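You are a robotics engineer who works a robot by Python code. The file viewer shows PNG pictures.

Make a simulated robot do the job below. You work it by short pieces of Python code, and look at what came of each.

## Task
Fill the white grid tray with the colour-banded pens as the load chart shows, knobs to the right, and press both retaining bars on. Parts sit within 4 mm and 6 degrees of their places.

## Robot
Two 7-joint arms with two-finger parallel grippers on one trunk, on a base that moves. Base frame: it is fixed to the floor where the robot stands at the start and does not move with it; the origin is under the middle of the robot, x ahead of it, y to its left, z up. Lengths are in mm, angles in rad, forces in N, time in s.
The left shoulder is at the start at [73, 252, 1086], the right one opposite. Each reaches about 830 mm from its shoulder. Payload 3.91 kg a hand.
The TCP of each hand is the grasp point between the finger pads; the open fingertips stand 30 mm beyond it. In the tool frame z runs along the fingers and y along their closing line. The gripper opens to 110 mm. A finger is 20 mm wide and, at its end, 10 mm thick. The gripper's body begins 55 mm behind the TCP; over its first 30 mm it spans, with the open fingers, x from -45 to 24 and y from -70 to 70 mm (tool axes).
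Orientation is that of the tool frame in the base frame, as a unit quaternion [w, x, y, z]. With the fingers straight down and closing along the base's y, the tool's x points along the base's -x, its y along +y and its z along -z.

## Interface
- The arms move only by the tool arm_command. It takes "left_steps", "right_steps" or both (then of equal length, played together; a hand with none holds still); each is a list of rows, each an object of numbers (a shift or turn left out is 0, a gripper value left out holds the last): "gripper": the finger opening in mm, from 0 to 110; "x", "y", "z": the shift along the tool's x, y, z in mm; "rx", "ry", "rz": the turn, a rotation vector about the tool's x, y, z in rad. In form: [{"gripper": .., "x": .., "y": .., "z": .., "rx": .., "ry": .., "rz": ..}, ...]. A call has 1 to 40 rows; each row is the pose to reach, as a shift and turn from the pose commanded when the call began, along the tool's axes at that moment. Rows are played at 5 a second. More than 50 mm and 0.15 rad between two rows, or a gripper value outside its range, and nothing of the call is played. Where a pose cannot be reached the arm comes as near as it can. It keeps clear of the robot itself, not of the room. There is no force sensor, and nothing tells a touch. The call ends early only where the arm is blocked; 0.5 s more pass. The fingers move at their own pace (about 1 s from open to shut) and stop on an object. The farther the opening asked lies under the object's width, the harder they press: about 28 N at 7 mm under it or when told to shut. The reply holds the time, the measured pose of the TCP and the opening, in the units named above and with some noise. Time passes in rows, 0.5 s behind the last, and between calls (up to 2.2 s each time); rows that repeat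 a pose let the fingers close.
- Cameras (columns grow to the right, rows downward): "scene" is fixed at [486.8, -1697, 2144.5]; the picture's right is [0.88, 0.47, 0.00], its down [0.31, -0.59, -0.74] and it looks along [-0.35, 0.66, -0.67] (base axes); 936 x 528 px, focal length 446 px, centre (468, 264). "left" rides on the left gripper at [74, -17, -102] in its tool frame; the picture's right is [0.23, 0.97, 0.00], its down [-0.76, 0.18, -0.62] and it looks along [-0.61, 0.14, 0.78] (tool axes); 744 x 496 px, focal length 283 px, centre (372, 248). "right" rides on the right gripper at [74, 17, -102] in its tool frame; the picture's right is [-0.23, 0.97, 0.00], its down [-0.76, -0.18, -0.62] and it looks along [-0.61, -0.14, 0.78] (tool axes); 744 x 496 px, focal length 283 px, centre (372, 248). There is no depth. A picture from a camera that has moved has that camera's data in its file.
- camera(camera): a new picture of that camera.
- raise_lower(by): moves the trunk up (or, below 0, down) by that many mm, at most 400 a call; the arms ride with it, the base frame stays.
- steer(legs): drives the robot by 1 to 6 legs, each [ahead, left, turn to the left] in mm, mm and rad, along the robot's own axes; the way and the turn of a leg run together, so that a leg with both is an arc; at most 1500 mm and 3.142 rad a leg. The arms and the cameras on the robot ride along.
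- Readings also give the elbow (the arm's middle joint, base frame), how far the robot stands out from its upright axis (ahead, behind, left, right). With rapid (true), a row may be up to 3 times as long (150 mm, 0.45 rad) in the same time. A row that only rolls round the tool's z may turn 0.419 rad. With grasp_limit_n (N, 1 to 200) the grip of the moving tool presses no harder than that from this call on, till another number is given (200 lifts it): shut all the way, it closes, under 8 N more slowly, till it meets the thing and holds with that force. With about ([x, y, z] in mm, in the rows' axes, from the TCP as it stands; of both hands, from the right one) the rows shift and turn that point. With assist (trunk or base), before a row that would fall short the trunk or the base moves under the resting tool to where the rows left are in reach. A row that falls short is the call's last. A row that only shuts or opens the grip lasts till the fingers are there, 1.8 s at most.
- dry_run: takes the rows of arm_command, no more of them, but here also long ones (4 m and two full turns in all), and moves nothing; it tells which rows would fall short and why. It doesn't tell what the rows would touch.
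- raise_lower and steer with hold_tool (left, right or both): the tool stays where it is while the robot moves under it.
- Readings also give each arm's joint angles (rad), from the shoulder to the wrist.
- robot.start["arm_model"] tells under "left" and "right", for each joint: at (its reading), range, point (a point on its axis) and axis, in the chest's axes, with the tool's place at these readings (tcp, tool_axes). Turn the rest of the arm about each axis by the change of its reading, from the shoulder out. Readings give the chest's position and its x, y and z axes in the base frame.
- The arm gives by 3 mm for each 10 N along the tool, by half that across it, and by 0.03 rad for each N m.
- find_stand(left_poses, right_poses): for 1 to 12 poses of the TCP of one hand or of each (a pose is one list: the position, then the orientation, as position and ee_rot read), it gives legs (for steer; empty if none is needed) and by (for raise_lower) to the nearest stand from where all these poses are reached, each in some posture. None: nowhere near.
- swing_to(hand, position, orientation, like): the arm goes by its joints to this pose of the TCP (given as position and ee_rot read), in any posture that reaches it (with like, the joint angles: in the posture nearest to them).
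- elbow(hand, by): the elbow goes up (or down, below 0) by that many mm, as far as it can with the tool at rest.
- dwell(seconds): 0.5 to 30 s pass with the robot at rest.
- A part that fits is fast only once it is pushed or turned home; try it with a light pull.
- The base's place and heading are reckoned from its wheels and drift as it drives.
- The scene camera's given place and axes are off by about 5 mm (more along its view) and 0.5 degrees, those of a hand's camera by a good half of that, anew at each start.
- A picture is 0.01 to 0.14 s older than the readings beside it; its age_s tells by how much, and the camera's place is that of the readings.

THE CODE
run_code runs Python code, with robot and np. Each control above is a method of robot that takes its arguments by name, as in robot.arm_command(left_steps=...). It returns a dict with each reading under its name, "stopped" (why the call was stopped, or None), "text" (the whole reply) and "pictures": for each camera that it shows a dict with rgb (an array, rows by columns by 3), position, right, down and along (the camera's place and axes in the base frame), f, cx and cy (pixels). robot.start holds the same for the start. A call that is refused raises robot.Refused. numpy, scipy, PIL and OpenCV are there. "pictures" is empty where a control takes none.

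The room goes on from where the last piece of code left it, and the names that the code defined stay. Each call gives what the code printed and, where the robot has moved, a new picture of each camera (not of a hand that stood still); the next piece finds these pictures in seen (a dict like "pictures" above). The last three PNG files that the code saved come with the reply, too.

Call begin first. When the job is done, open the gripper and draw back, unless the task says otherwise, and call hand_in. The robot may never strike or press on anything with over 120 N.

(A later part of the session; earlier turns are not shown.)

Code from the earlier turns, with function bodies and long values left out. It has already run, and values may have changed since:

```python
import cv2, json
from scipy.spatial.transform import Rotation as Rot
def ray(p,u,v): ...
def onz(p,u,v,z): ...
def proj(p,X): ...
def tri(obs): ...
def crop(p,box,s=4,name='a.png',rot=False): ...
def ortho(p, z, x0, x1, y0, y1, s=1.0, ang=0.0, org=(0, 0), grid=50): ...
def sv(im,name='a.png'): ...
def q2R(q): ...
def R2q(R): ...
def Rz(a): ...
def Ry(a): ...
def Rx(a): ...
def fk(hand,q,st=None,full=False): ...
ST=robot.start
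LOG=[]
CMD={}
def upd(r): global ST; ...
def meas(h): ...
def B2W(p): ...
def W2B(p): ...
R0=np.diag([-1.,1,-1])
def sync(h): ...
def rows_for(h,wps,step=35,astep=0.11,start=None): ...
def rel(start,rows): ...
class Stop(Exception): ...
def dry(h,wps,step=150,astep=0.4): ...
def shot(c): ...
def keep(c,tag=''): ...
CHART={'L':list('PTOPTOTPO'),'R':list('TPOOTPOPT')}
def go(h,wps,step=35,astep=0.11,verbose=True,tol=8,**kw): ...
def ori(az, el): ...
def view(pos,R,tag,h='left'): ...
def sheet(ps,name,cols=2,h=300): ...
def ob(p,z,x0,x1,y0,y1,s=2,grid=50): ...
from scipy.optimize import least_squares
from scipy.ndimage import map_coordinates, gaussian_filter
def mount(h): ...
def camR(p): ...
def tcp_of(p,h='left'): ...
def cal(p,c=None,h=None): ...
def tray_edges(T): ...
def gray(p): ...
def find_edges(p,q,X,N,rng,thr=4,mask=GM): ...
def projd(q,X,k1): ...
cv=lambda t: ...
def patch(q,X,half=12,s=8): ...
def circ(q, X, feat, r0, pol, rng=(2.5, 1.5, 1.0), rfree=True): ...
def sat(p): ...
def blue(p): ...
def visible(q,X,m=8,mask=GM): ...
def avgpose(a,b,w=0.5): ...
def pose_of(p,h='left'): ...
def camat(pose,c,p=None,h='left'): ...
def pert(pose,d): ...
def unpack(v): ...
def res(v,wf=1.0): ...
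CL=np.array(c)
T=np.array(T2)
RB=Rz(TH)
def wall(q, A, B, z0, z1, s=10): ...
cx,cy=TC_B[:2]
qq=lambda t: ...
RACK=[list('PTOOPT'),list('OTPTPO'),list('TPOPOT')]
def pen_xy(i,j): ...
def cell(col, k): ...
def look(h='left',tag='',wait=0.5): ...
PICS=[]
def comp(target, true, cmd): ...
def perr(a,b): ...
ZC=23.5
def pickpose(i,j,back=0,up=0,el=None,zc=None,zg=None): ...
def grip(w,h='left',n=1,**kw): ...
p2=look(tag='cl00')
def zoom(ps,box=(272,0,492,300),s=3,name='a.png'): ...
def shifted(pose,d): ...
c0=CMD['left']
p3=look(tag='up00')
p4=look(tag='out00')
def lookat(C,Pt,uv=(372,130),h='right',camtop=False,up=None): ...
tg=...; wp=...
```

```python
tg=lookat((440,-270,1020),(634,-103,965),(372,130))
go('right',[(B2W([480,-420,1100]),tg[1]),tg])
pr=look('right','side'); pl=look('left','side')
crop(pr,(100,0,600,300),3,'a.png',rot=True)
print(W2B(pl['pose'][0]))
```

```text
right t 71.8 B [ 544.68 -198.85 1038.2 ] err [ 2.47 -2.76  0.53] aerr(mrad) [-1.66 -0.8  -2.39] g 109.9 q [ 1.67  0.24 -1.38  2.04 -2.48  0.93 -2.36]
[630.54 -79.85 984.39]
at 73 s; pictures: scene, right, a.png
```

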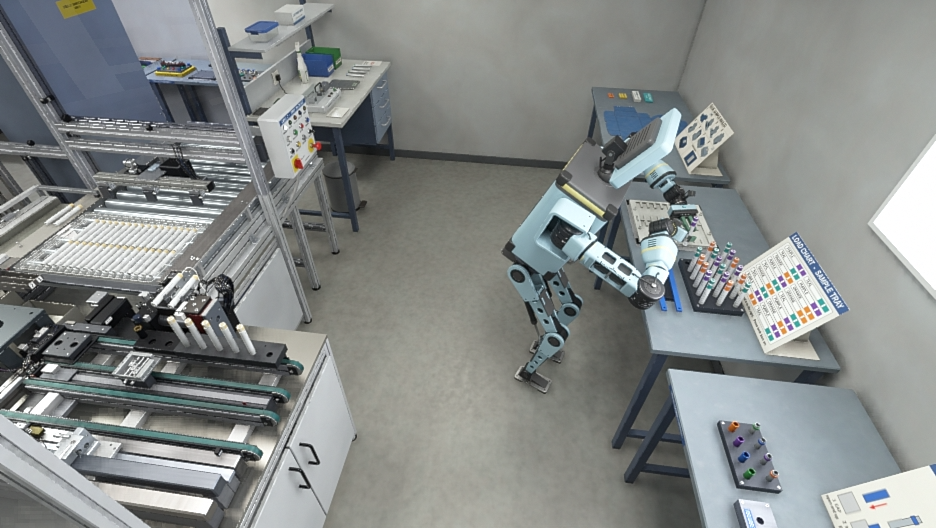

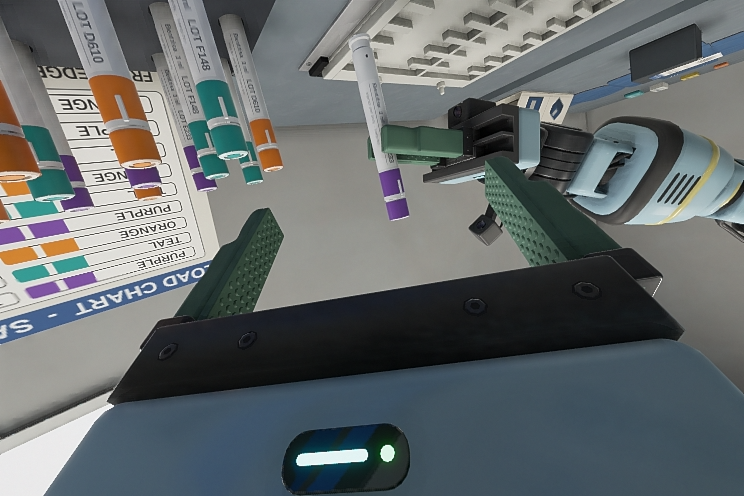

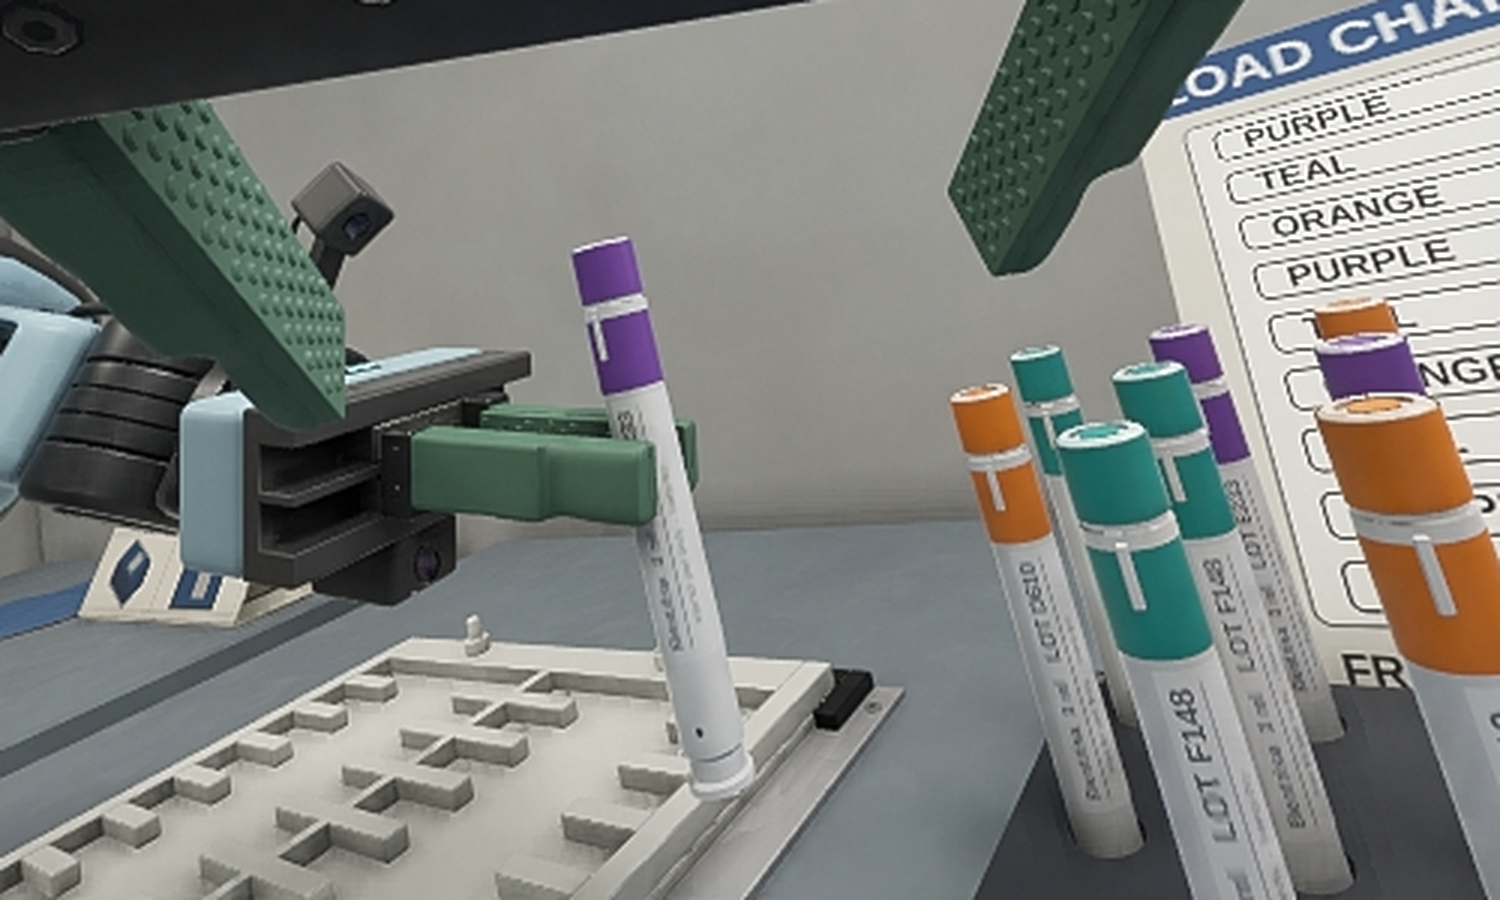

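```python
f3=lambda X,Y:(600-X/3,300-Y/3)
ob_=[((*pen_xy(1,0),973.5),(979,392)),((*pen_xy(2,0),973.5),(1036,353)),((*pen_xy(0,1),973.5),(1101,432)),((*pen_xy(1,1),973.5),(1150,371)),((*pen_xy(2,1),973.5),(1180,331)),((*pen_xy(0,2),973.5),(1377,406)),((*pen_xy(1,2),973.5),(1362,345)),((*pen_xy(2,2),973.5),(1353,304)),
((cx+162,cy+80.75,859.5),(473,617)),((811.3,-46.6,823),(874,708)),((cx+119-5.5,cy-45.5,839),(578,708)),((cx+17-5.5,cy-45.5,839),(408,830))][:10]
Xs=np.array([B2W(a) for a,b in ob_]); us=np.array([f3(*b) for a,b in ob_])
s=least_squares(lambda c:np.r_[(proj(camat(pr['pose'],c,None,'right'),Xs)-us).ravel()/0.4,c[:3]/4,c[3:]/6],np.zeros(6),loss='soft_l1'); print(s.x,s.fun)
CR=s.x; qr=camat(pr['pose'],CR,pr,'right')
pc=W2B(pl['pose'][0]+ZC*pl['pose'][1][:,2]); print(pc)
vd=pc[:2]-W2B(qr['position'])[:2]; vd/=np.linalg.norm(vd); n=np.array([-vd[1],vd[0]])
sv(wall(qr,pc[:2]+40*n,pc[:2]-40*n,880,1055,6))
```

```text
[-2.08  0.26  2.53  3.53  0.36 -3.59] [-1.38 -0.03 -0.83  0.23  0.58 -0.16  0.87  0.52  0.23 -0.24 -0.37 -0.33  0.14  1.69  0.36 -1.11  0.93  0.21 -2.7  -0.19 -0.52  0.07  0.63  0.59  0.06 -0.6 ]
[ 635.48 -102.29  979.44]
at 73 s; pictures: a.png
```

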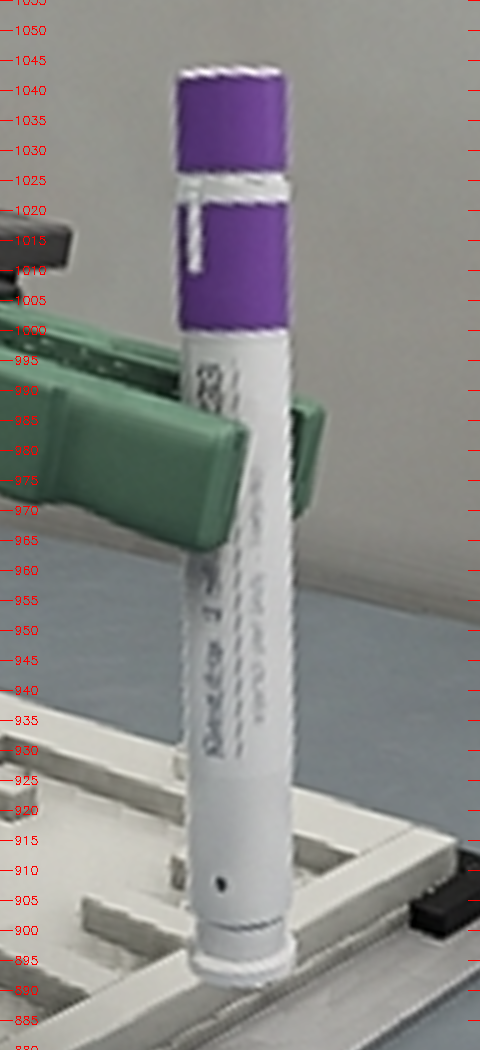

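```python
RPARK=(B2W([400,-580,1140]),R0)
go('right',[(B2W([480,-420,1110]),CMD['right'][1]),RPARK])
HALF=74.7
def inhand_from_pose(pose,i,j):
    c=pose[1].T@(B2W([*pen_xy(i,j),974-HALF])-pose[0]); k=pose[1].T@np.array([0,0,1.])
    c=c-k*0; g=c+k*(-c[0]/k[0])     # where the axis crosses tool x=0
    return np.array([g[2],np.arctan2(-k[2],k[0]),(-c[0]/k[0]),0.,0.])  # zc, tilt, grip point above centre, y, yaw
def pen_tool(H):
    k=np.array([np.cos(H[1]),H[4],-np.sin(H[1])]); k/=np.linalg.norm(k); return np.array([0,H[3],H[0]])-H[2]*k,k
def placepose(H,col,k,h,roll=0):
    c,kt=pen_tool(H); yt=np.array([0,1.,0]); yt=yt-kt*(yt@kt); yt/=np.linalg.norm(yt)
    kw=np.array([0,-1.,0]); yw=Ry(np.radians(roll))@np.array([-1.,0,0])
    Rm=RB@np.stack([kw,yw,np.cross(kw,yw)],1)@np.stack([kt,yt,np.cross(kt,yt)],1).T
    return B2W(cell(col,k)+[0,0,h])-Rm@c,Rm
H=inhand_from_pose(p2['pose'],0,0); print(H,np.degrees(H[1]))
wp=[placepose(H,'L',3,90),placepose(H,'L',3,25)]
print(dry('left',wp))
go('left',wp)
ph=look(tag='hov'); print(perr(ph['pose'],CMD['left']))
```

```text
right t 77.5 B [ 400.34 -581.32 1140.  ] err [ 0.34 -1.32  0.  ] aerr(mrad) [-4.7  -6.78 -4.  ] g 109.9 q [ 2.31  0.94 -1.41  1.99 -1.23  1.87 -2.03]
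[23.28  0.21 10.02  0.    0.  ] 12.154952452531019
every row is in reach
left t 81.4 B [675.69 213.68 886.  ] err [ 1.03  0.55 -0.76] aerr(mrad) [-1.51  1.49  3.23] g 17.8 q [ 1.95  1.49 -1.79  1.7  -1.79  1.43 -0.95]
[ 1.2   0.64 -0.17 -3.86  0.28  1.66]
at 82 s; pictures: scene, right, left
```

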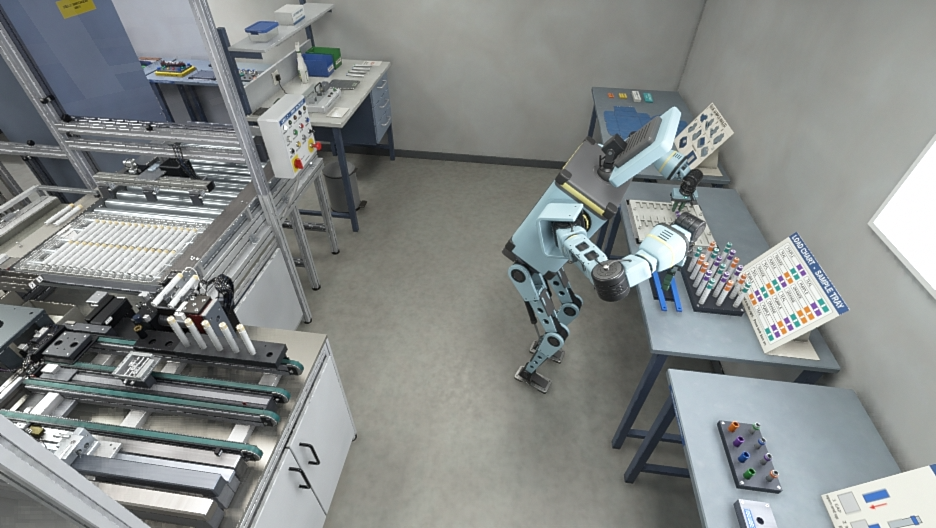

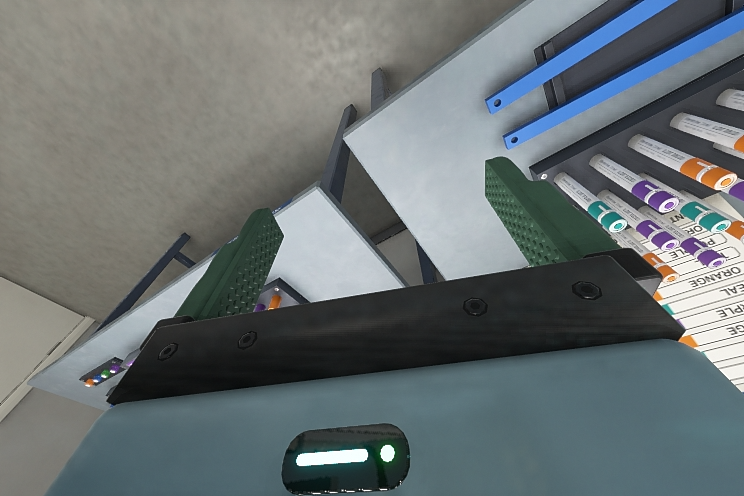

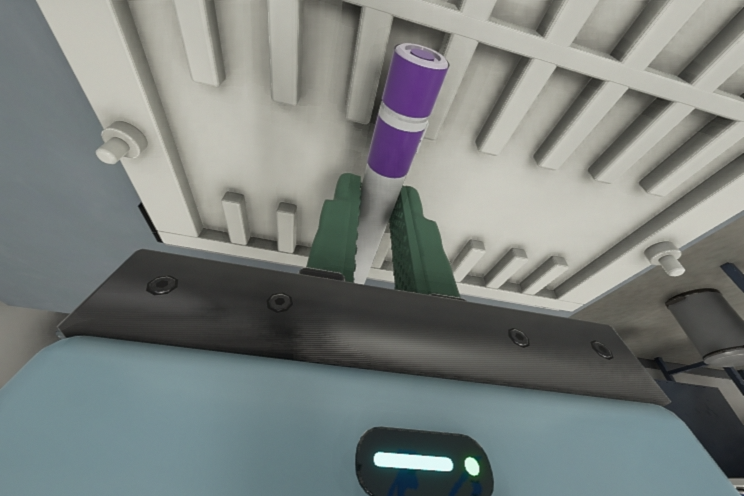

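```python
PLACED={}
QT=camat((np.zeros(3),np.eye(3)),CL)
GM2=np.zeros((496,744),np.uint8)
cv2.fillPoly(GM2,[np.array([(0,365),(52,322),(134,244),(296,262),(318,196),(336,168),(358,166),(390,38),(456,48),(420,178),(448,220),(468,292),(614,318),(684,396),(744,436),(744,496),(0,496)])],1)
def cylpts(c,k,r,h0,h1,n=16):
    a=np.cross(k,[0.3,0.5,0.8]); a/=np.linalg.norm(a); b=np.cross(k,a); an=np.linspace(0,2*np.pi,n,endpoint=False)
    ring=r*(np.cos(an)[:,None]*a+np.sin(an)[:,None]*b); return np.vstack([c+h0*k+ring,c+h1*k+ring])
def mask_placed(q,base):
    m=base.copy()
    for (col,k) in PLACED:
        Pp=cylpts(B2W(cell(col,k)),B2W([0,-1,0]),11.5,-77,77)
        if ((Pp-q['position'])@q['along']).min()<5: Pp=Pp[(Pp-q['position'])@q['along']>5]
        if len(Pp)>2: cv2.fillConvexPoly(m,cv2.convexHull(np.clip(proj(q,Pp),-5000,5000).astype(np.int32)),1)
    return m
def tray_edges2():
    X,N=tray_edges(T); return X,N
def tray_pose(p,base=None,draw=False,h='left'):
    base=GM2 if base is None else base; C=CL if h=='left' else CR
    X,N=tray_edges2(); d=np.zeros(6); m=mask_placed(p['q'],base)
    for rng in (6,3,2):
        q=camat(pert(p['pose'],d),C,None,h); e=find_edges(p,q,X,N,rng,mask=m)
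        if len(e)<12: return p['pose'],d,len(e),9
        f=lambda d:np.r_[((proj(camat(pert(p['pose'],d),C,None,h),X[e[:,0].astype(int)])-e[:,1:3])*e[:,3:5]).sum(1)/0.5,d[:3]/0.8,d[3:]/2]
        s=least_squares(f,d,loss='cauchy',f_scale=1.5 if rng<6 else 4); d=s.x
    if draw:
        im=p['rgb'].copy(); uv=proj(camat(pert(p['pose'],d),C,None,h),X[e[:,0].astype(int)])
        for a,rr,n in zip(uv,s.fun*0.5,e[:,3:5]):
            cv2.line(im,tuple(a.astype(int)),tuple((a-n*rr*10).astype(int)),(255,0,0),1); cv2.circle(im,tuple(a.astype(int)),1,(0,0,255),-1)
        p['dbg']=im
    return pert(p['pose'],d),np.r_[W2B(d[:3]),W2B(d[3:])],len(e),np.median(abs(s.fun[:-6]))*0.5
BANDS=np.array([0.8,16.5,21.5,43.0])
def pen_model(H,bands):
    c,k=pen_tool(H); o=QT['position']; top=c+HALF*k; X=[];Tn=[];Nn=[]
    w=o-top; w=w-k*(w@k); dist=np.linalg.norm(w); w/=dist; b=np.cross(k,w)
    for s_,sg in zip(bands,(1,-1,1,-1)):
        for a in np.radians([-45,-30,-15,0,15,30,45]):
            X.append(top-s_*k+9*(np.cos(a)*w+np.sin(a)*b)); Tn.append(-np.sin(a)*w+np.cos(a)*b); Nn.append(sg*k)
    a0=np.arccos(9/dist)
    for s_ in (4,7,10,13,27,31,35,39):
        for sg in (-1,1):
            rad=np.cos(a0)*w+sg*np.sin(a0)*b; X.append(top-s_*k+9*rad); Tn.append(k); Nn.append(rad)
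    return np.array(X),np.array(Tn),np.array(Nn)
def edges_gen(F,q,X,Tn,N,rng,thr):
    uv=proj(q,X); t=proj(q,X+0.1*Tn)-uv; t/=np.linalg.norm(t,axis=1)[:,None]
    n=np.c_[-t[:,1],t[:,0]]; n*=np.sign(((proj(q,X+0.1*N)-uv)*n).sum(1))[:,None]
    ss=np.arange(-rng-1,rng+1.01,0.25); out=[]
    for i in range(len(X)):
        if not(4<uv[i,0]<740 and 4<uv[i,1]<492): continue
        pts=uv[i]+ss[:,None,None]*n[i]+np.array([-1,0,1])[None,:,None]*t[i]
        pr=map_coordinates(F,[pts[...,1]-.5,pts[...,0]-.5],order=1).mean(1); d=-(pr[4:]-pr[:-4]); j=d.argmax()
        if d[j]>thr and 0<j<len(d)-1:
            j0,j1=max(0,j-4),min(len(d),j+5); ww=np.clip(d[j0:j1]-0.6*d[j],0,None); o=(ss[2:-2][j0:j1]*ww).sum()/ww.sum()
            out.append((i,*(uv[i]+o*n[i]),*n[i]))
    return np.array(out).reshape(-1,5)
def pen_fit(p,H0,free_bands=False):
    H=H0.copy(); bd=BANDS.copy(); sg=np.array([0.8,0.01,0.8,0.4,0.01])
    for rng in (6,3,2):
        e=edges_gen(sat(p),QT,*pen_model(H,bd),rng,6)
        def f(v):
            X=pen_model(H0+v[:5]*sg,BANDS+v[5:])[0]
            return np.r_[((proj(QT,X[e[:,0].astype(int)])-e[:,1:3])*e[:,3:5]).sum(1)/0.8,v[:5]*(1,1,10 if free_bands else 1,1,1),v[5:]/(5 if free_bands else 0.02)]
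        s=least_squares(f,np.zeros(9),loss='soft_l1',f_scale=2); H=H0+s.x[:5]*sg; bd=BANDS+s.x[5:]
    return H,bd,len(e),np.median(abs(s.fun[:-9]))*0.8
tp=tray_pose(ph,draw=True); print(tp[1:])
np.set_printoptions(precision=3)
print(H); print(pen_fit(ph,H,True)); print(pen_fit(ph,H)); print(pen_fit(p4,H))
np.set_printoptions(precision=2)
im=cv2.resize(ph['dbg'][:320],None,fx=2,fy=2,interpolation=cv2.INTER_CUBIC)
for a in proj(QT,pen_model(H,BANDS)[0]): cv2.circle(im,tuple((a*2).astype(int)),1,(0,255,0),-1)
sv(im)
```

```text
(array([-0.61, -0.6 ,  0.97,  1.53, -0.17,  0.6 ]), 113, np.float64(0.30050735093504594))
[23.277  0.212 10.017  0.     0.   ]
(array([23.694,  0.21 , 10.016, -0.073, -0.   ]), array([ 0.475, 15.864, 21.229, 41.612]), 44, np.float64(0.051977870174882285))
(array([25.257,  0.221,  9.501,  0.104, -0.001]), array([ 0.8  , 16.497, 21.509, 42.995]), 44, np.float64(0.2593526417318235))
(array([25.108,  0.227,  9.433, -0.001,  0.004]), array([ 0.801, 16.496, 21.509, 42.994]), 43, np.float64(0.39809347782675375))
at 82 s; pictures: a.png
```

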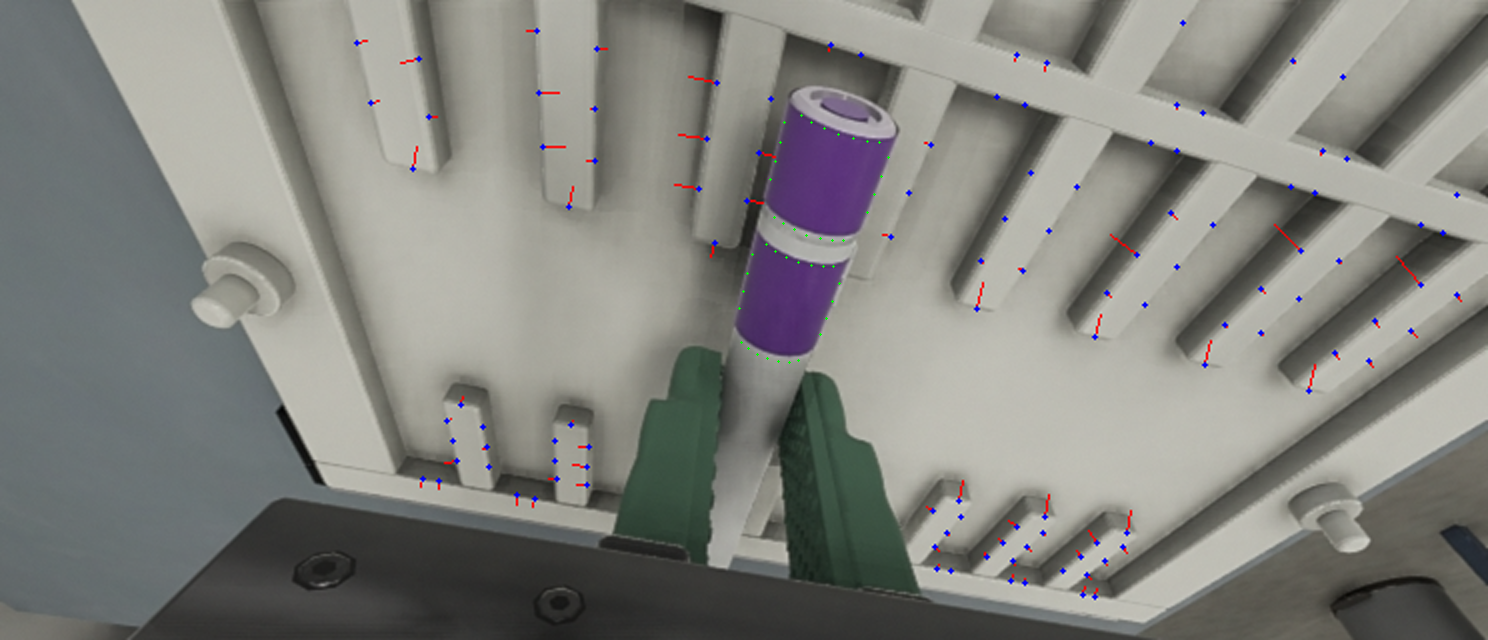

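```python
Hf,BANDS,_,_=pen_fit(ph,H,True)
def pen_err(pose,H,col,k):
    c,kt=pen_tool(H); cw=W2B(pose[0]+pose[1]@c)-cell(col,k); kw=W2B(pose[1]@kt)
    return np.r_[cw,np.degrees(kw[0]),np.degrees(kw[2])]
print(pen_err(tp[0],Hf,'L',3))
cmd0=CMD['left']
go('left',[comp(placepose(Hf,'L',3,12),tp[0],cmd0)],step=10)
pa=look(tag='low'); ta=tray_pose(pa); print(ta[1:],pen_err(ta[0],Hf,'L',3))
go('left',[comp(placepose(Hf,'L',3,1.2),ta[0],CMD['left'])],step=6)
pb=look(tag='down'); tb=tray_pose(pb); print(tb[1:],pen_err(tb[0],Hf,'L',3),pen_fit(pb,Hf)[0])
zoom([pa,pb])
```

```text
[ 0.62  0.07 25.38  0.15  0.02]
left t 82.5 B [674.42 213.73 874.1 ] err [0.42 0.68 0.73] aerr(mrad) [-1.83  1.59  5.92] g 17.8 q [ 1.92  1.48 -1.8   1.69 -1.79  1.39 -0.94]
(array([-0.13, -0.43, -0.3 ,  0.59, -0.45,  0.77]), 103, np.float64(0.24264495866882319)) [-0.48 -0.03 12.44  0.19  0.05]
left t 83.7 B [676.32 212.8  863.  ] err [ 1.87 -0.26  0.88] aerr(mrad) [-2.62  0.8   9.27] g 17.8 q [ 1.9   1.47 -1.81  1.68 -1.8   1.36 -0.94]
(array([-0.68, -0.87, -0.14,  1.72, -0.4 ,  1.03]), 87, np.float64(0.27454542230827966)) [ 0.68 -1.08  1.09  0.15 -0.03] [23.7   0.21 10.03 -0.   -0.  ]
at 84 s; pictures: scene, left, a.png
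```

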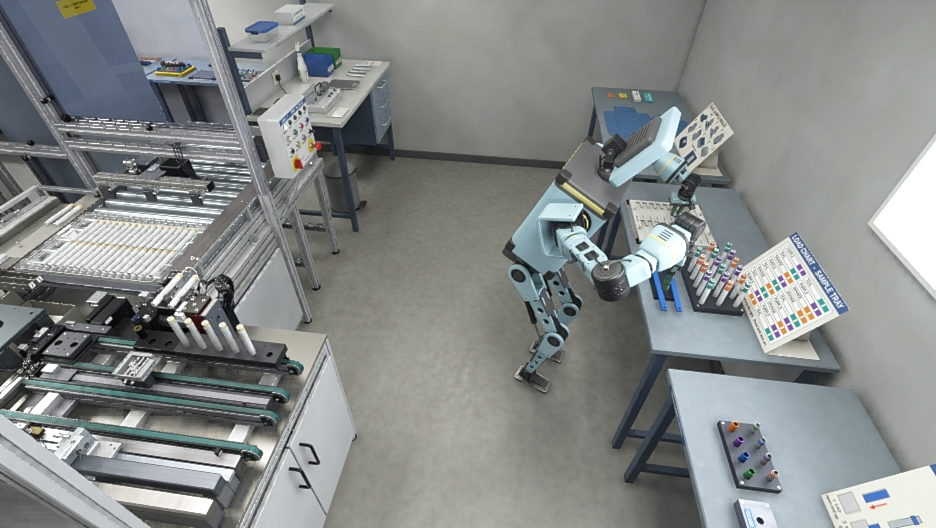

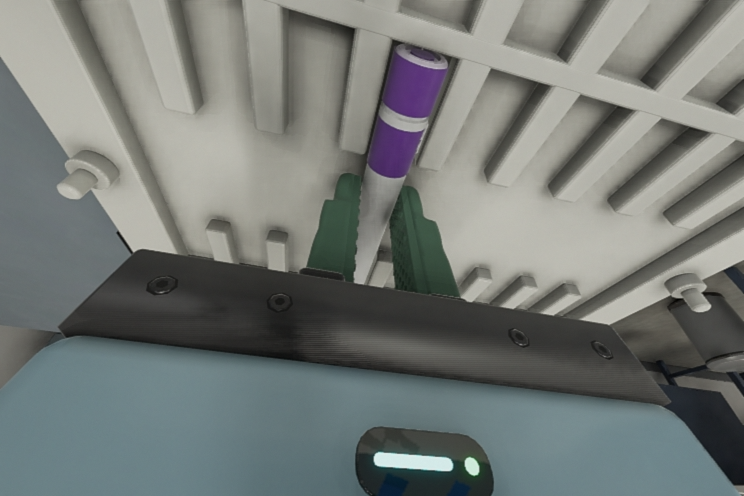

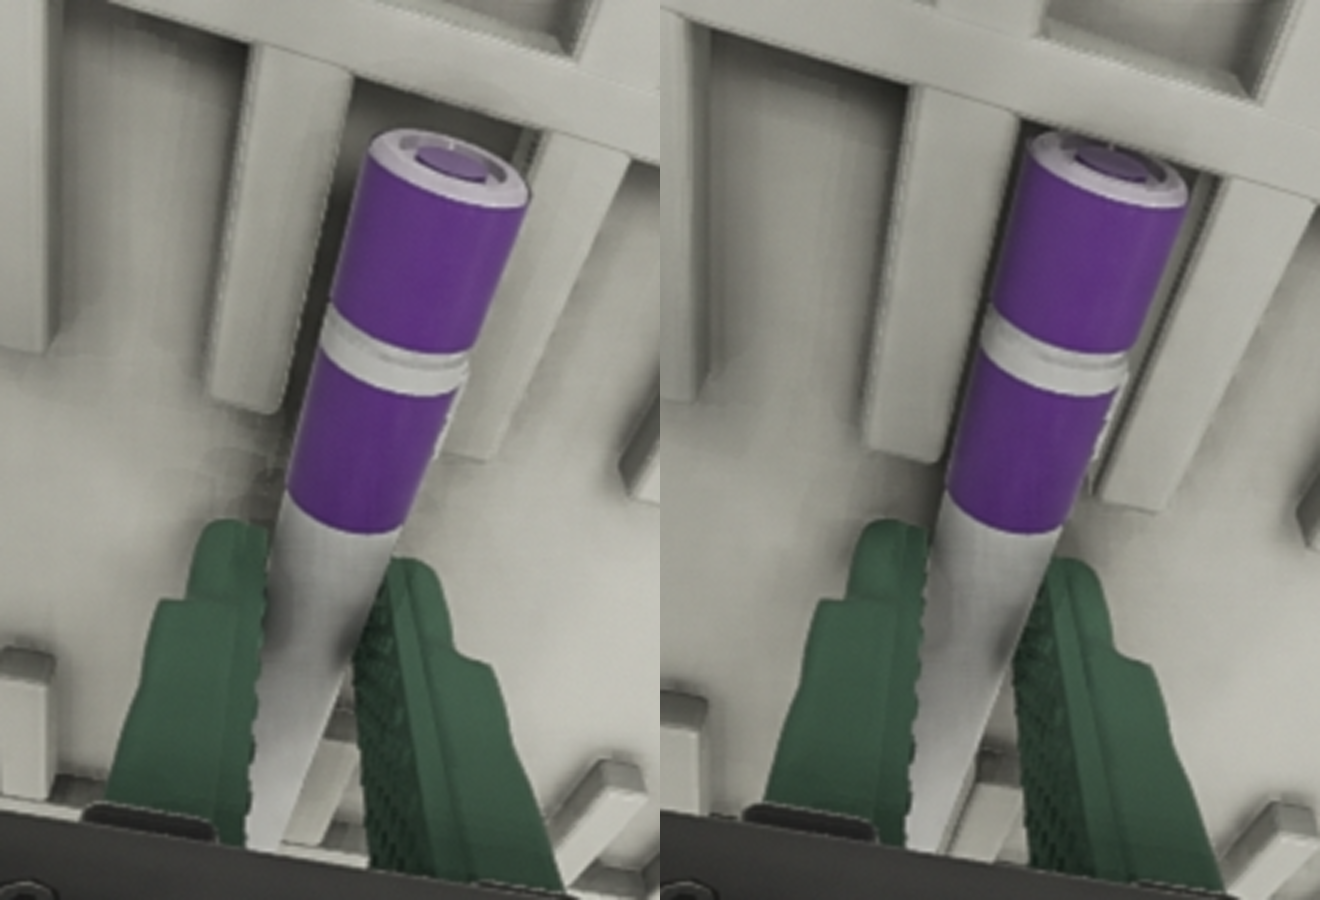

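```python
print(grip(23))
pc_=look(tag='rel'); print(pen_fit(pc_,Hf)[0])
go('left',[(*shifted(CMD['left'],[0,0,25]),{'step':12}),(*shifted(CMD['left'],[0,0,90]),{'g':44})])
PLACED[('L',3)]='P'; TAKEN={(0,0)}
pd=look(tag='after'); zoom([pc_,pd])
```

```text
24.6
[24.94  0.2   9.79 -1.1  -0.01]
left t 87.0 B [673.47 212.92 953.4 ] err [-0.98 -0.15  1.28] aerr(mrad) [-3.09 -0.9  -0.96] g 43.7 q [ 2.    1.53 -1.66  1.75 -1.76  1.61 -0.99]
at 88 s; pictures: scene, left, a.png
```

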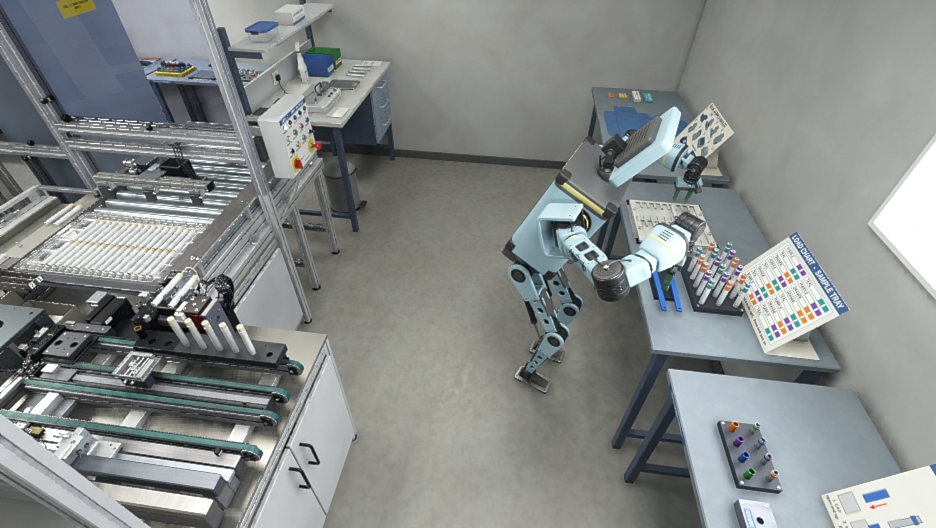

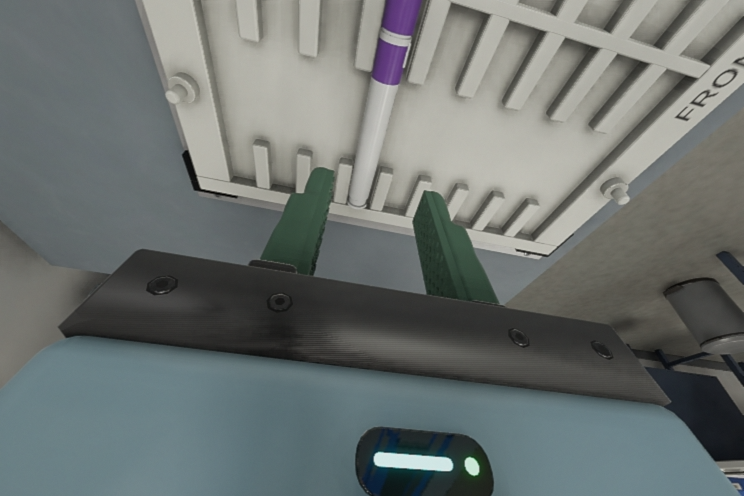

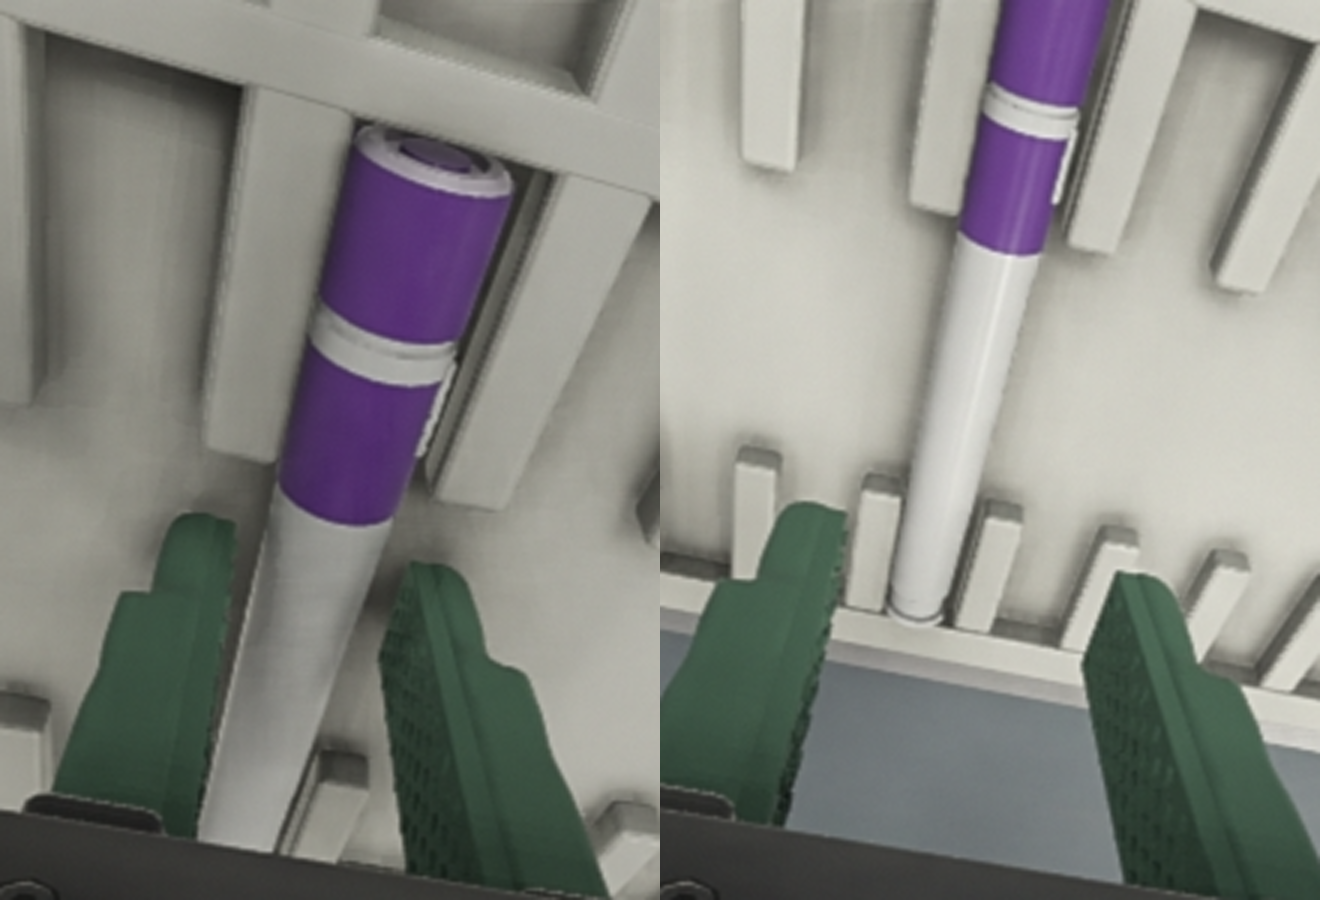

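```python
print(pc_['g'])
def must(h,wp):
    t=dry(h,wp,step=100,astep=0.3)
    if 'every row' not in t: raise Stop(t)
def pick(i,j,end=False):
    kw=dict(el=8,zc=25,zg=919.3) if end else dict(el=12,zc=23.3,zg=910)
    P_=lambda b=0,u=0: pickpose(i,j,b,u,**kw)
    wp=[(*P_(75,35),{'g':44}),P_(35)]
    must('left',wp+[P_(),P_(0,45)])
    go('left',wp,verbose=False)
    p=look(tag='pre',wait=0)
    go('left',[comp(P_(),p['pose'],CMD['left'])],step=15,verbose=False)
    p=look(tag='at',wait=0); e=perr(p['pose'],P_())
    if np.abs(e[:2]).max()>1.2 or abs(e[2])>(1.2 if end else 3):
        go('left',[comp(P_(),p['pose'],CMD['left'])],verbose=False); p=look(tag='at',wait=0); e=perr(p['pose'],P_())
    w=grip(0,grasp_limit_n=20); p=look(tag='closed',wait=0)
    print('pick',i,j,RACK[i][j],'err',e,'w',w,'q',np.array(ST['left_joint angles']))
    if not 16.5<w<18.8: raise Stop('width')
    H=inhand_from_pose(p['pose'],i,j); c0=CMD['left']
    go('left',[(*shifted(c0,[0,0,10]),{'step':5}),(*shifted(c0,[0,0,45]),{'step':12}),shifted(c0,[-12,65,65])],verbose=False)
    TAKEN.add((i,j))
    if not 16.5<ST['left_gripper_width']<18.8: raise Stop('width after lift')
    return H
def colour(p,H):
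    c,k=pen_tool(H); o=QT['position']; X=c+(HALF-31)*k; uv=proj(QT,X).astype(int); a=p['rgb'][uv[1]-8:uv[1]-2,uv[0]-3:uv[0]+3].reshape(-1,3).mean(0)
    return 'O' if a[0]>a[1]>a[2] else 'T' if a[1]>a[0] else 'P'
def lower(H,col,k):
    roll={0:-15,8:15}.get(k,0)*ROLLS
    wp=[placepose(H,col,k,95,roll),placepose(H,col,k,28,roll)]
    must('left',wp+[placepose(H,col,k,0,roll)])
    go('left',wp,verbose=False)
    p=look(tag='hov'); Hf,_,n,r=pen_fit(p,H); tp=tray_pose(p); cl=colour(p,Hf)
    print(' hover',cl,'H',H,Hf,n,round(r,2),'tray',tp[1:],'q',np.array(ST['left_joint angles']))
    if cl!=CHART[col][k]: raise Stop('colour')
    if n<30 or r>0.4 or np.abs(Hf-H)[[0,2,3]].max()>2.5 or np.abs(tp[1][:3]).max()>2.5: raise Stop('fit')
    d=(30-Hf[0])*np.cos(Hf[1])+10*np.sin(Hf[1]); ph_=np.radians(abs(roll))
    hrel=max(1.2,d-9+1.7) if roll==0 else max(d*np.cos(ph_)-9*np.sin(ph_)-0.3,d*np.cos(ph_)+21*np.sin(ph_)-9)+0.9
    go('left',[comp(placepose(Hf,col,k,13,roll),tp[0],CMD['left'])],step=10,verbose=False)
    for it in range(3):
        pa=look(tag='low',wait=0.5 if it==0 else 0); ta=tray_pose(pa); e=pen_err(ta[0],Hf,col,k)
        if np.abs(e[:2]).max()<1.5: break
        go('left',[comp(placepose(Hf,col,k,13,roll),ta[0],CMD['left'])],verbose=False)
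    else: raise Stop('align')
    go('left',[comp(placepose(Hf,col,k,hrel,roll),ta[0],CMD['left'])],step=6,verbose=False)
    pb=look(tag='down'); tb=tray_pose(pb); e2=pen_err(tb[0],Hf,col,k); H2=pen_fit(pb,Hf)[0]
    print(' low',e,'down',e2,'hrel',round(hrel,1),'slip',H2-Hf,'n',tb[2])
    ok=np.abs(e2[:2]).max()<2.2 and e2[2]<hrel+1.8 and abs(H2[1]-Hf[1])<0.015 and abs(H2[0]-Hf[0])<1
    return ok,Hf,pb
def release(col,k,Hf):
    grip(22.5); p=look(tag='rel',wait=0); c0=CMD['left']
    up=c0[0]-22*c0[1][:,2]
    go('left',[(up,c0[1],{'step':11}),(up+[0,0,65],c0[1],{'g':44})],verbose=False)
    PLACED[(col,k)]=CHART[col][k]
    return p,look(tag='after',wait=0)
# check the sense of the roll: the hand must lean toward the tray's middle
for ROLLS in (1,-1):
    print(ROLLS,'front row: hand offset',W2B(-placepose(H,'L',8,0,15*ROLLS)[1][:,2]))
```

```text
27.5
1 front row: hand offset [ 0.25 -0.21  0.94]
-1 front row: hand offset [-0.25 -0.21  0.94]
at 88 s; pictures: none, as the robot has not moved
```

```python
ROLLS=1
for t in LOG[-3:]: print([l for l in t.split('\n') if l.startswith('t:') or 'left_gripper' in l or ':' not in l])
def trace(w,n=4):
    o=[grip(w)]; t0=ST['t']
    for i in range(n): upd(robot.dwell(seconds=0.5)); o.append(ST['left_gripper_width'])
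    print(w,o)
trace(18);trace(23);trace(0);trace(23);trace(18);trace(22);trace(44)
```

```text
['t: 83.7', 'left_gripper_width: 17.8']
['t: 85.0', 'left_gripper_width: 24.6']
['t: 87.0', 'left_gripper_width: 43.7']
18 [17.8, 17.8, 17.8, 17.8, 17.8]
23 [22.9, 22.9, 22.9, 22.9, 22.9]
0 [0.3, 0.3, 0.3, 0.3, 0.3]
23 [22.8, 22.8, 22.8, 22.8, 22.8]
18 [17.9, 17.9, 17.9, 17.9, 17.9]
22 [21.7, 21.7, 21.7, 21.7, 21.7]
44 [44.0, 44.0, 44.0, 44.0, 44.0]
at 106 s; pictures: scene
```

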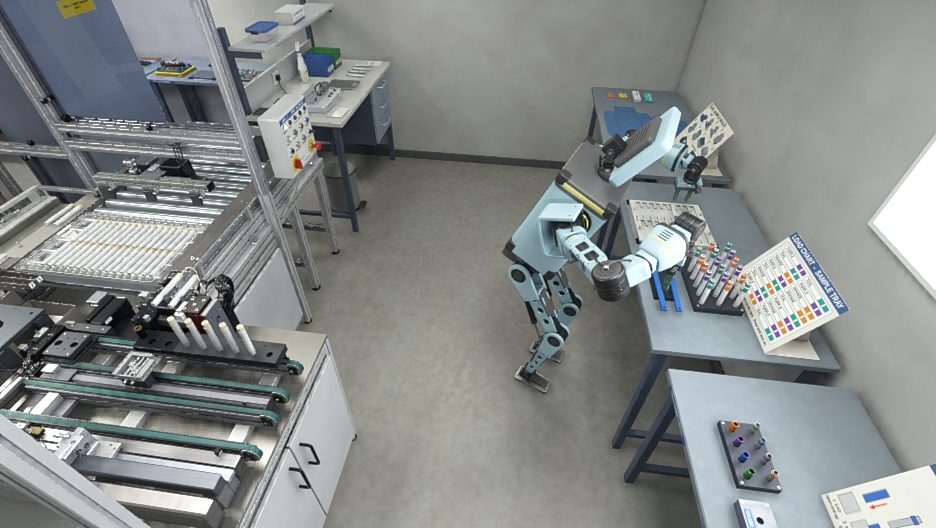

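```python
H=pick(1,0,True)
ok,Hf,pb=lower(H,'L',8); print(ok)
zoom([pb],(172,0,672,300),3)
```

```text
pick 1 0 O err [ 1.18 -1.15  0.86  1.71  3.39  0.62] w 17.6 q [ 1.52  1.14 -1.61  1.67  0.32  0.49 -2.27]
 hover O H [23.54  0.14 21.09  0.    0.  ] [23.29  0.14 20.02 -0.15  0.  ] 44 0.15 tray (array([-0.17, -0.67,  0.42,  3.12, -3.3 ,  1.74]), 45, np.float64(0.39315563913964285)) q [ 1.81  1.79 -1.71  2.13 -1.65  1.56 -0.87]
 low [-0.2   0.96 13.29  0.13  0.42] down [ 0.09 -0.33  8.04  0.22 -0.26] hrel 6.1 slip [-0.14  0.   -0.09 -0.   -0.  ] n 34
False
at 122 s; pictures: scene, left, a.png
```

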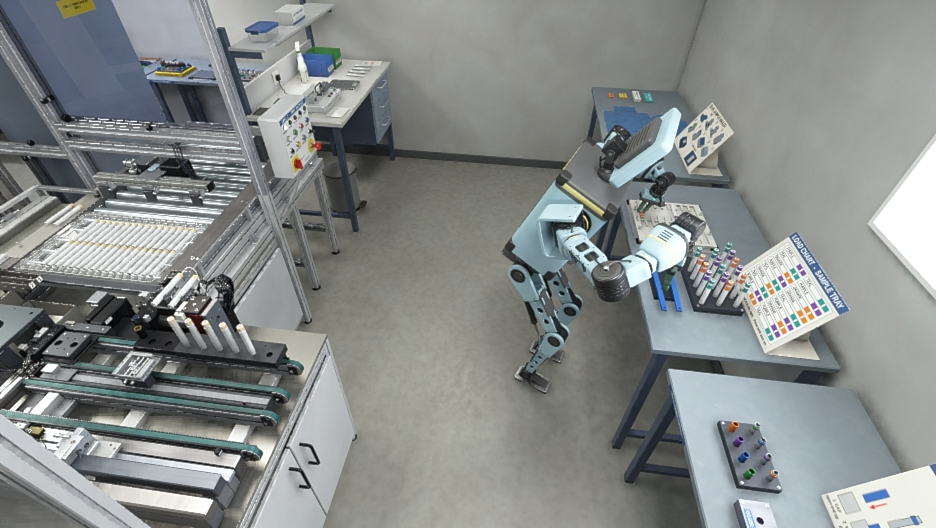

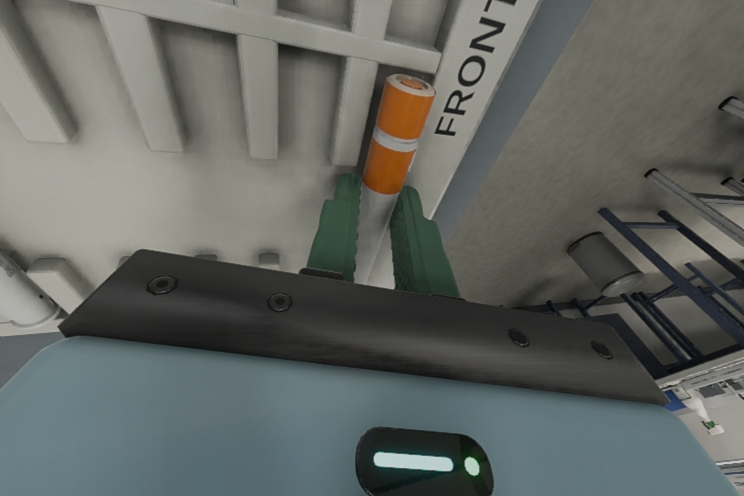

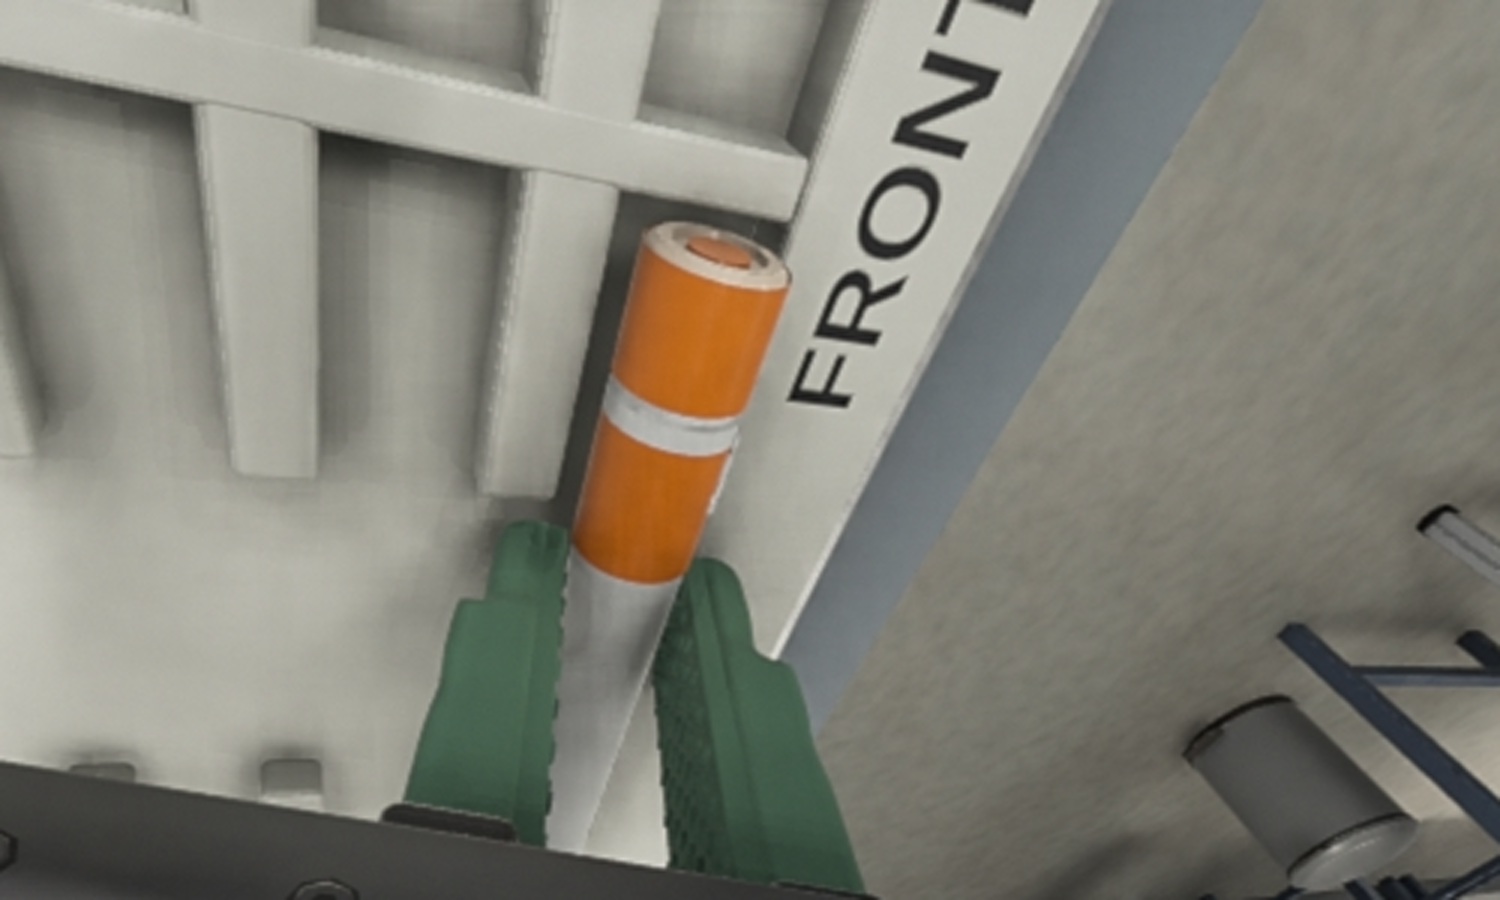

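```python
print(perr(pb['pose'],pb['cmd']),perr(PICS[-2]['pose'],PICS[-2]['cmd']))
go('left',[shifted(CMD['left'],[0,0,-2.5])])
pb=look(tag='down'); tb=tray_pose(pb); print(pen_err(tb[0],Hf,'L',8),tb[1:],pen_fit(pb,Hf)[0]-Hf,perr(pb['pose'],pb['cmd']))
```

```text
[-0.51 -0.3   2.54 -4.22 -5.95  8.19] [-0.68  1.05  0.41 -5.16 -0.69  5.51]
left t 122.4 B [510.46 204.23 868.8 ] err [-0.6  -0.98  4.4 ] aerr(mrad) [-3.24 -1.39 -0.51] g 17.6 q [ 1.77  1.76 -1.75  2.1  -1.68  1.51 -0.87]
[ 0.34 -0.38  7.8  -0.14 -0.3 ] (array([ 0.72, -1.41, -0.05,  0.93, -1.94,  1.  ]), 33, np.float64(0.3222368834769034)) [-0.14  0.   -0.09  0.02 -0.  ] [-0.84  0.39  4.58 -3.54  0.6   2.33]
at 123 s; pictures: scene
```

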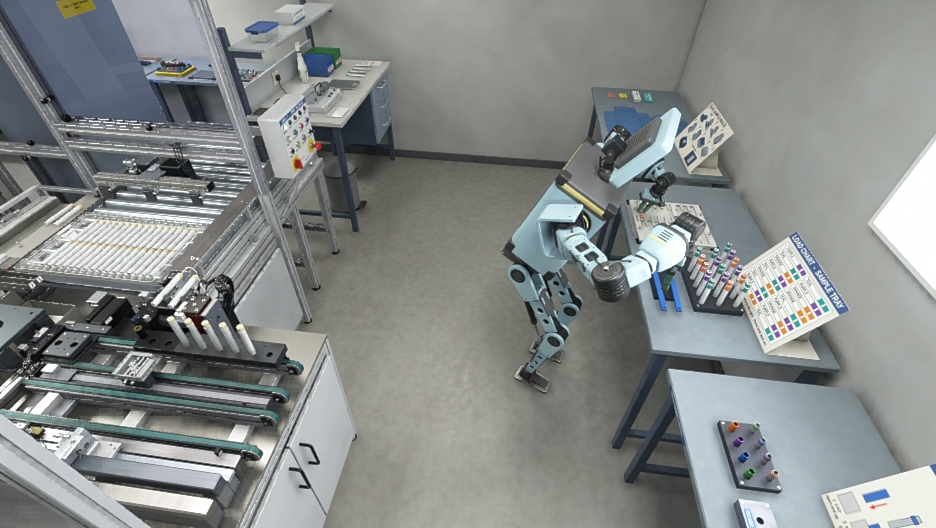

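```python
c0=CMD['left']
go('left',[shifted(c0,[0,0,7])])
pa=look(tag='low'); ta=tray_pose(pa); print(pen_err(ta[0],Hf,'L',8),perr(pa['pose'],pa['cmd']))
go('left',[shifted(comp(placepose(Hf,'L',8,11,15),ta[0],CMD['left']),[0.8,-1.4,0])])
pa=look(tag='low'); ta=tray_pose(pa); print(pen_err(ta[0],Hf,'L',8),perr(pa['pose'],pa['cmd']))
go('left',[shifted(CMD['left'],[0,0,-5.5])],step=3)
pb=look(tag='down'); tb=tray_pose(pb); print(pen_err(tb[0],Hf,'L',8),pen_fit(pb,Hf)[0]-Hf,perr(pb['pose'],pb['cmd']))
```

```text
left t 123.4 B [509.86 205.2  873.1 ] err [-1.19 -0.    1.7 ] aerr(mrad) [-4.24 -2.74  4.  ] g 17.6 q [ 1.77  1.77 -1.74  2.11 -1.67  1.51 -0.87]
[ 0.2  -0.32 10.7  -0.09 -0.39] [-0.95 -0.12  1.62 -4.61 -2.68  2.79]
left t 124.7 B [511.12 204.29 873.1 ] err [-0.46  0.01  1.22] aerr(mrad) [-5.7  -0.93 -0.02] g 17.6 q [ 1.77  1.77 -1.73  2.1  -1.67  1.51 -0.88]
[ 1.3  -1.25 12.02 -0.11  0.28] [-0.21 -0.27  1.11 -6.08  0.29  2.59]
left t 125.7 B [511.67 204.62 868.7 ] err [0.09 0.34 2.32] aerr(mrad) [-4.53  1.57  4.48] g 17.6 q [ 1.76  1.76 -1.74  2.1  -1.67  1.5  -0.88]
[ 1.18 -1.05  7.17 -0.18 -0.05] [-0.13  0.   -0.1   0.01 -0.  ] [ 0.37  0.25  2.11 -5.34  3.16 -0.62]
at 126 s; pictures: scene
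```

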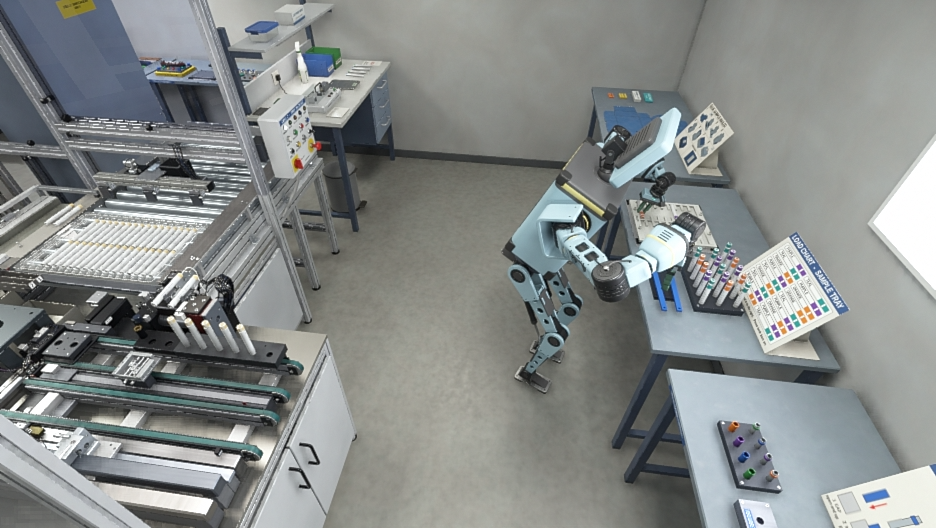

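```python
go('left',[shifted(CMD['left'],[-0.7,0.4,1.0])])
trace(22,3)
pa=look(tag='rel',wait=0); print(pen_fit(pa,Hf+[6,0,0,0,0])[0])
c0=CMD['left']; up=c0[0]-22*c0[1][:,2]
go('left',[(up,c0[1],{'step':11}),(up+[0,0,65],c0[1],{'g':44})],verbose=False)
PLACED[('L',8)]='O'
pd=look(tag='after'); zoom([pa,pd])
```

```text
left t 126.6 B [511.58 204.65 868.7 ] err [ 0.7  -0.03  1.32] aerr(mrad) [-8.15 -0.37  2.  ] g 17.6 q [ 1.76  1.76 -1.74  2.1  -1.67  1.5  -0.88]
22 [23.7, 26.9, 22.0, 22.0]
[30.17  0.13 18.53 -1.23 -0.  ]
at 131 s; pictures: scene, left, a.png
```

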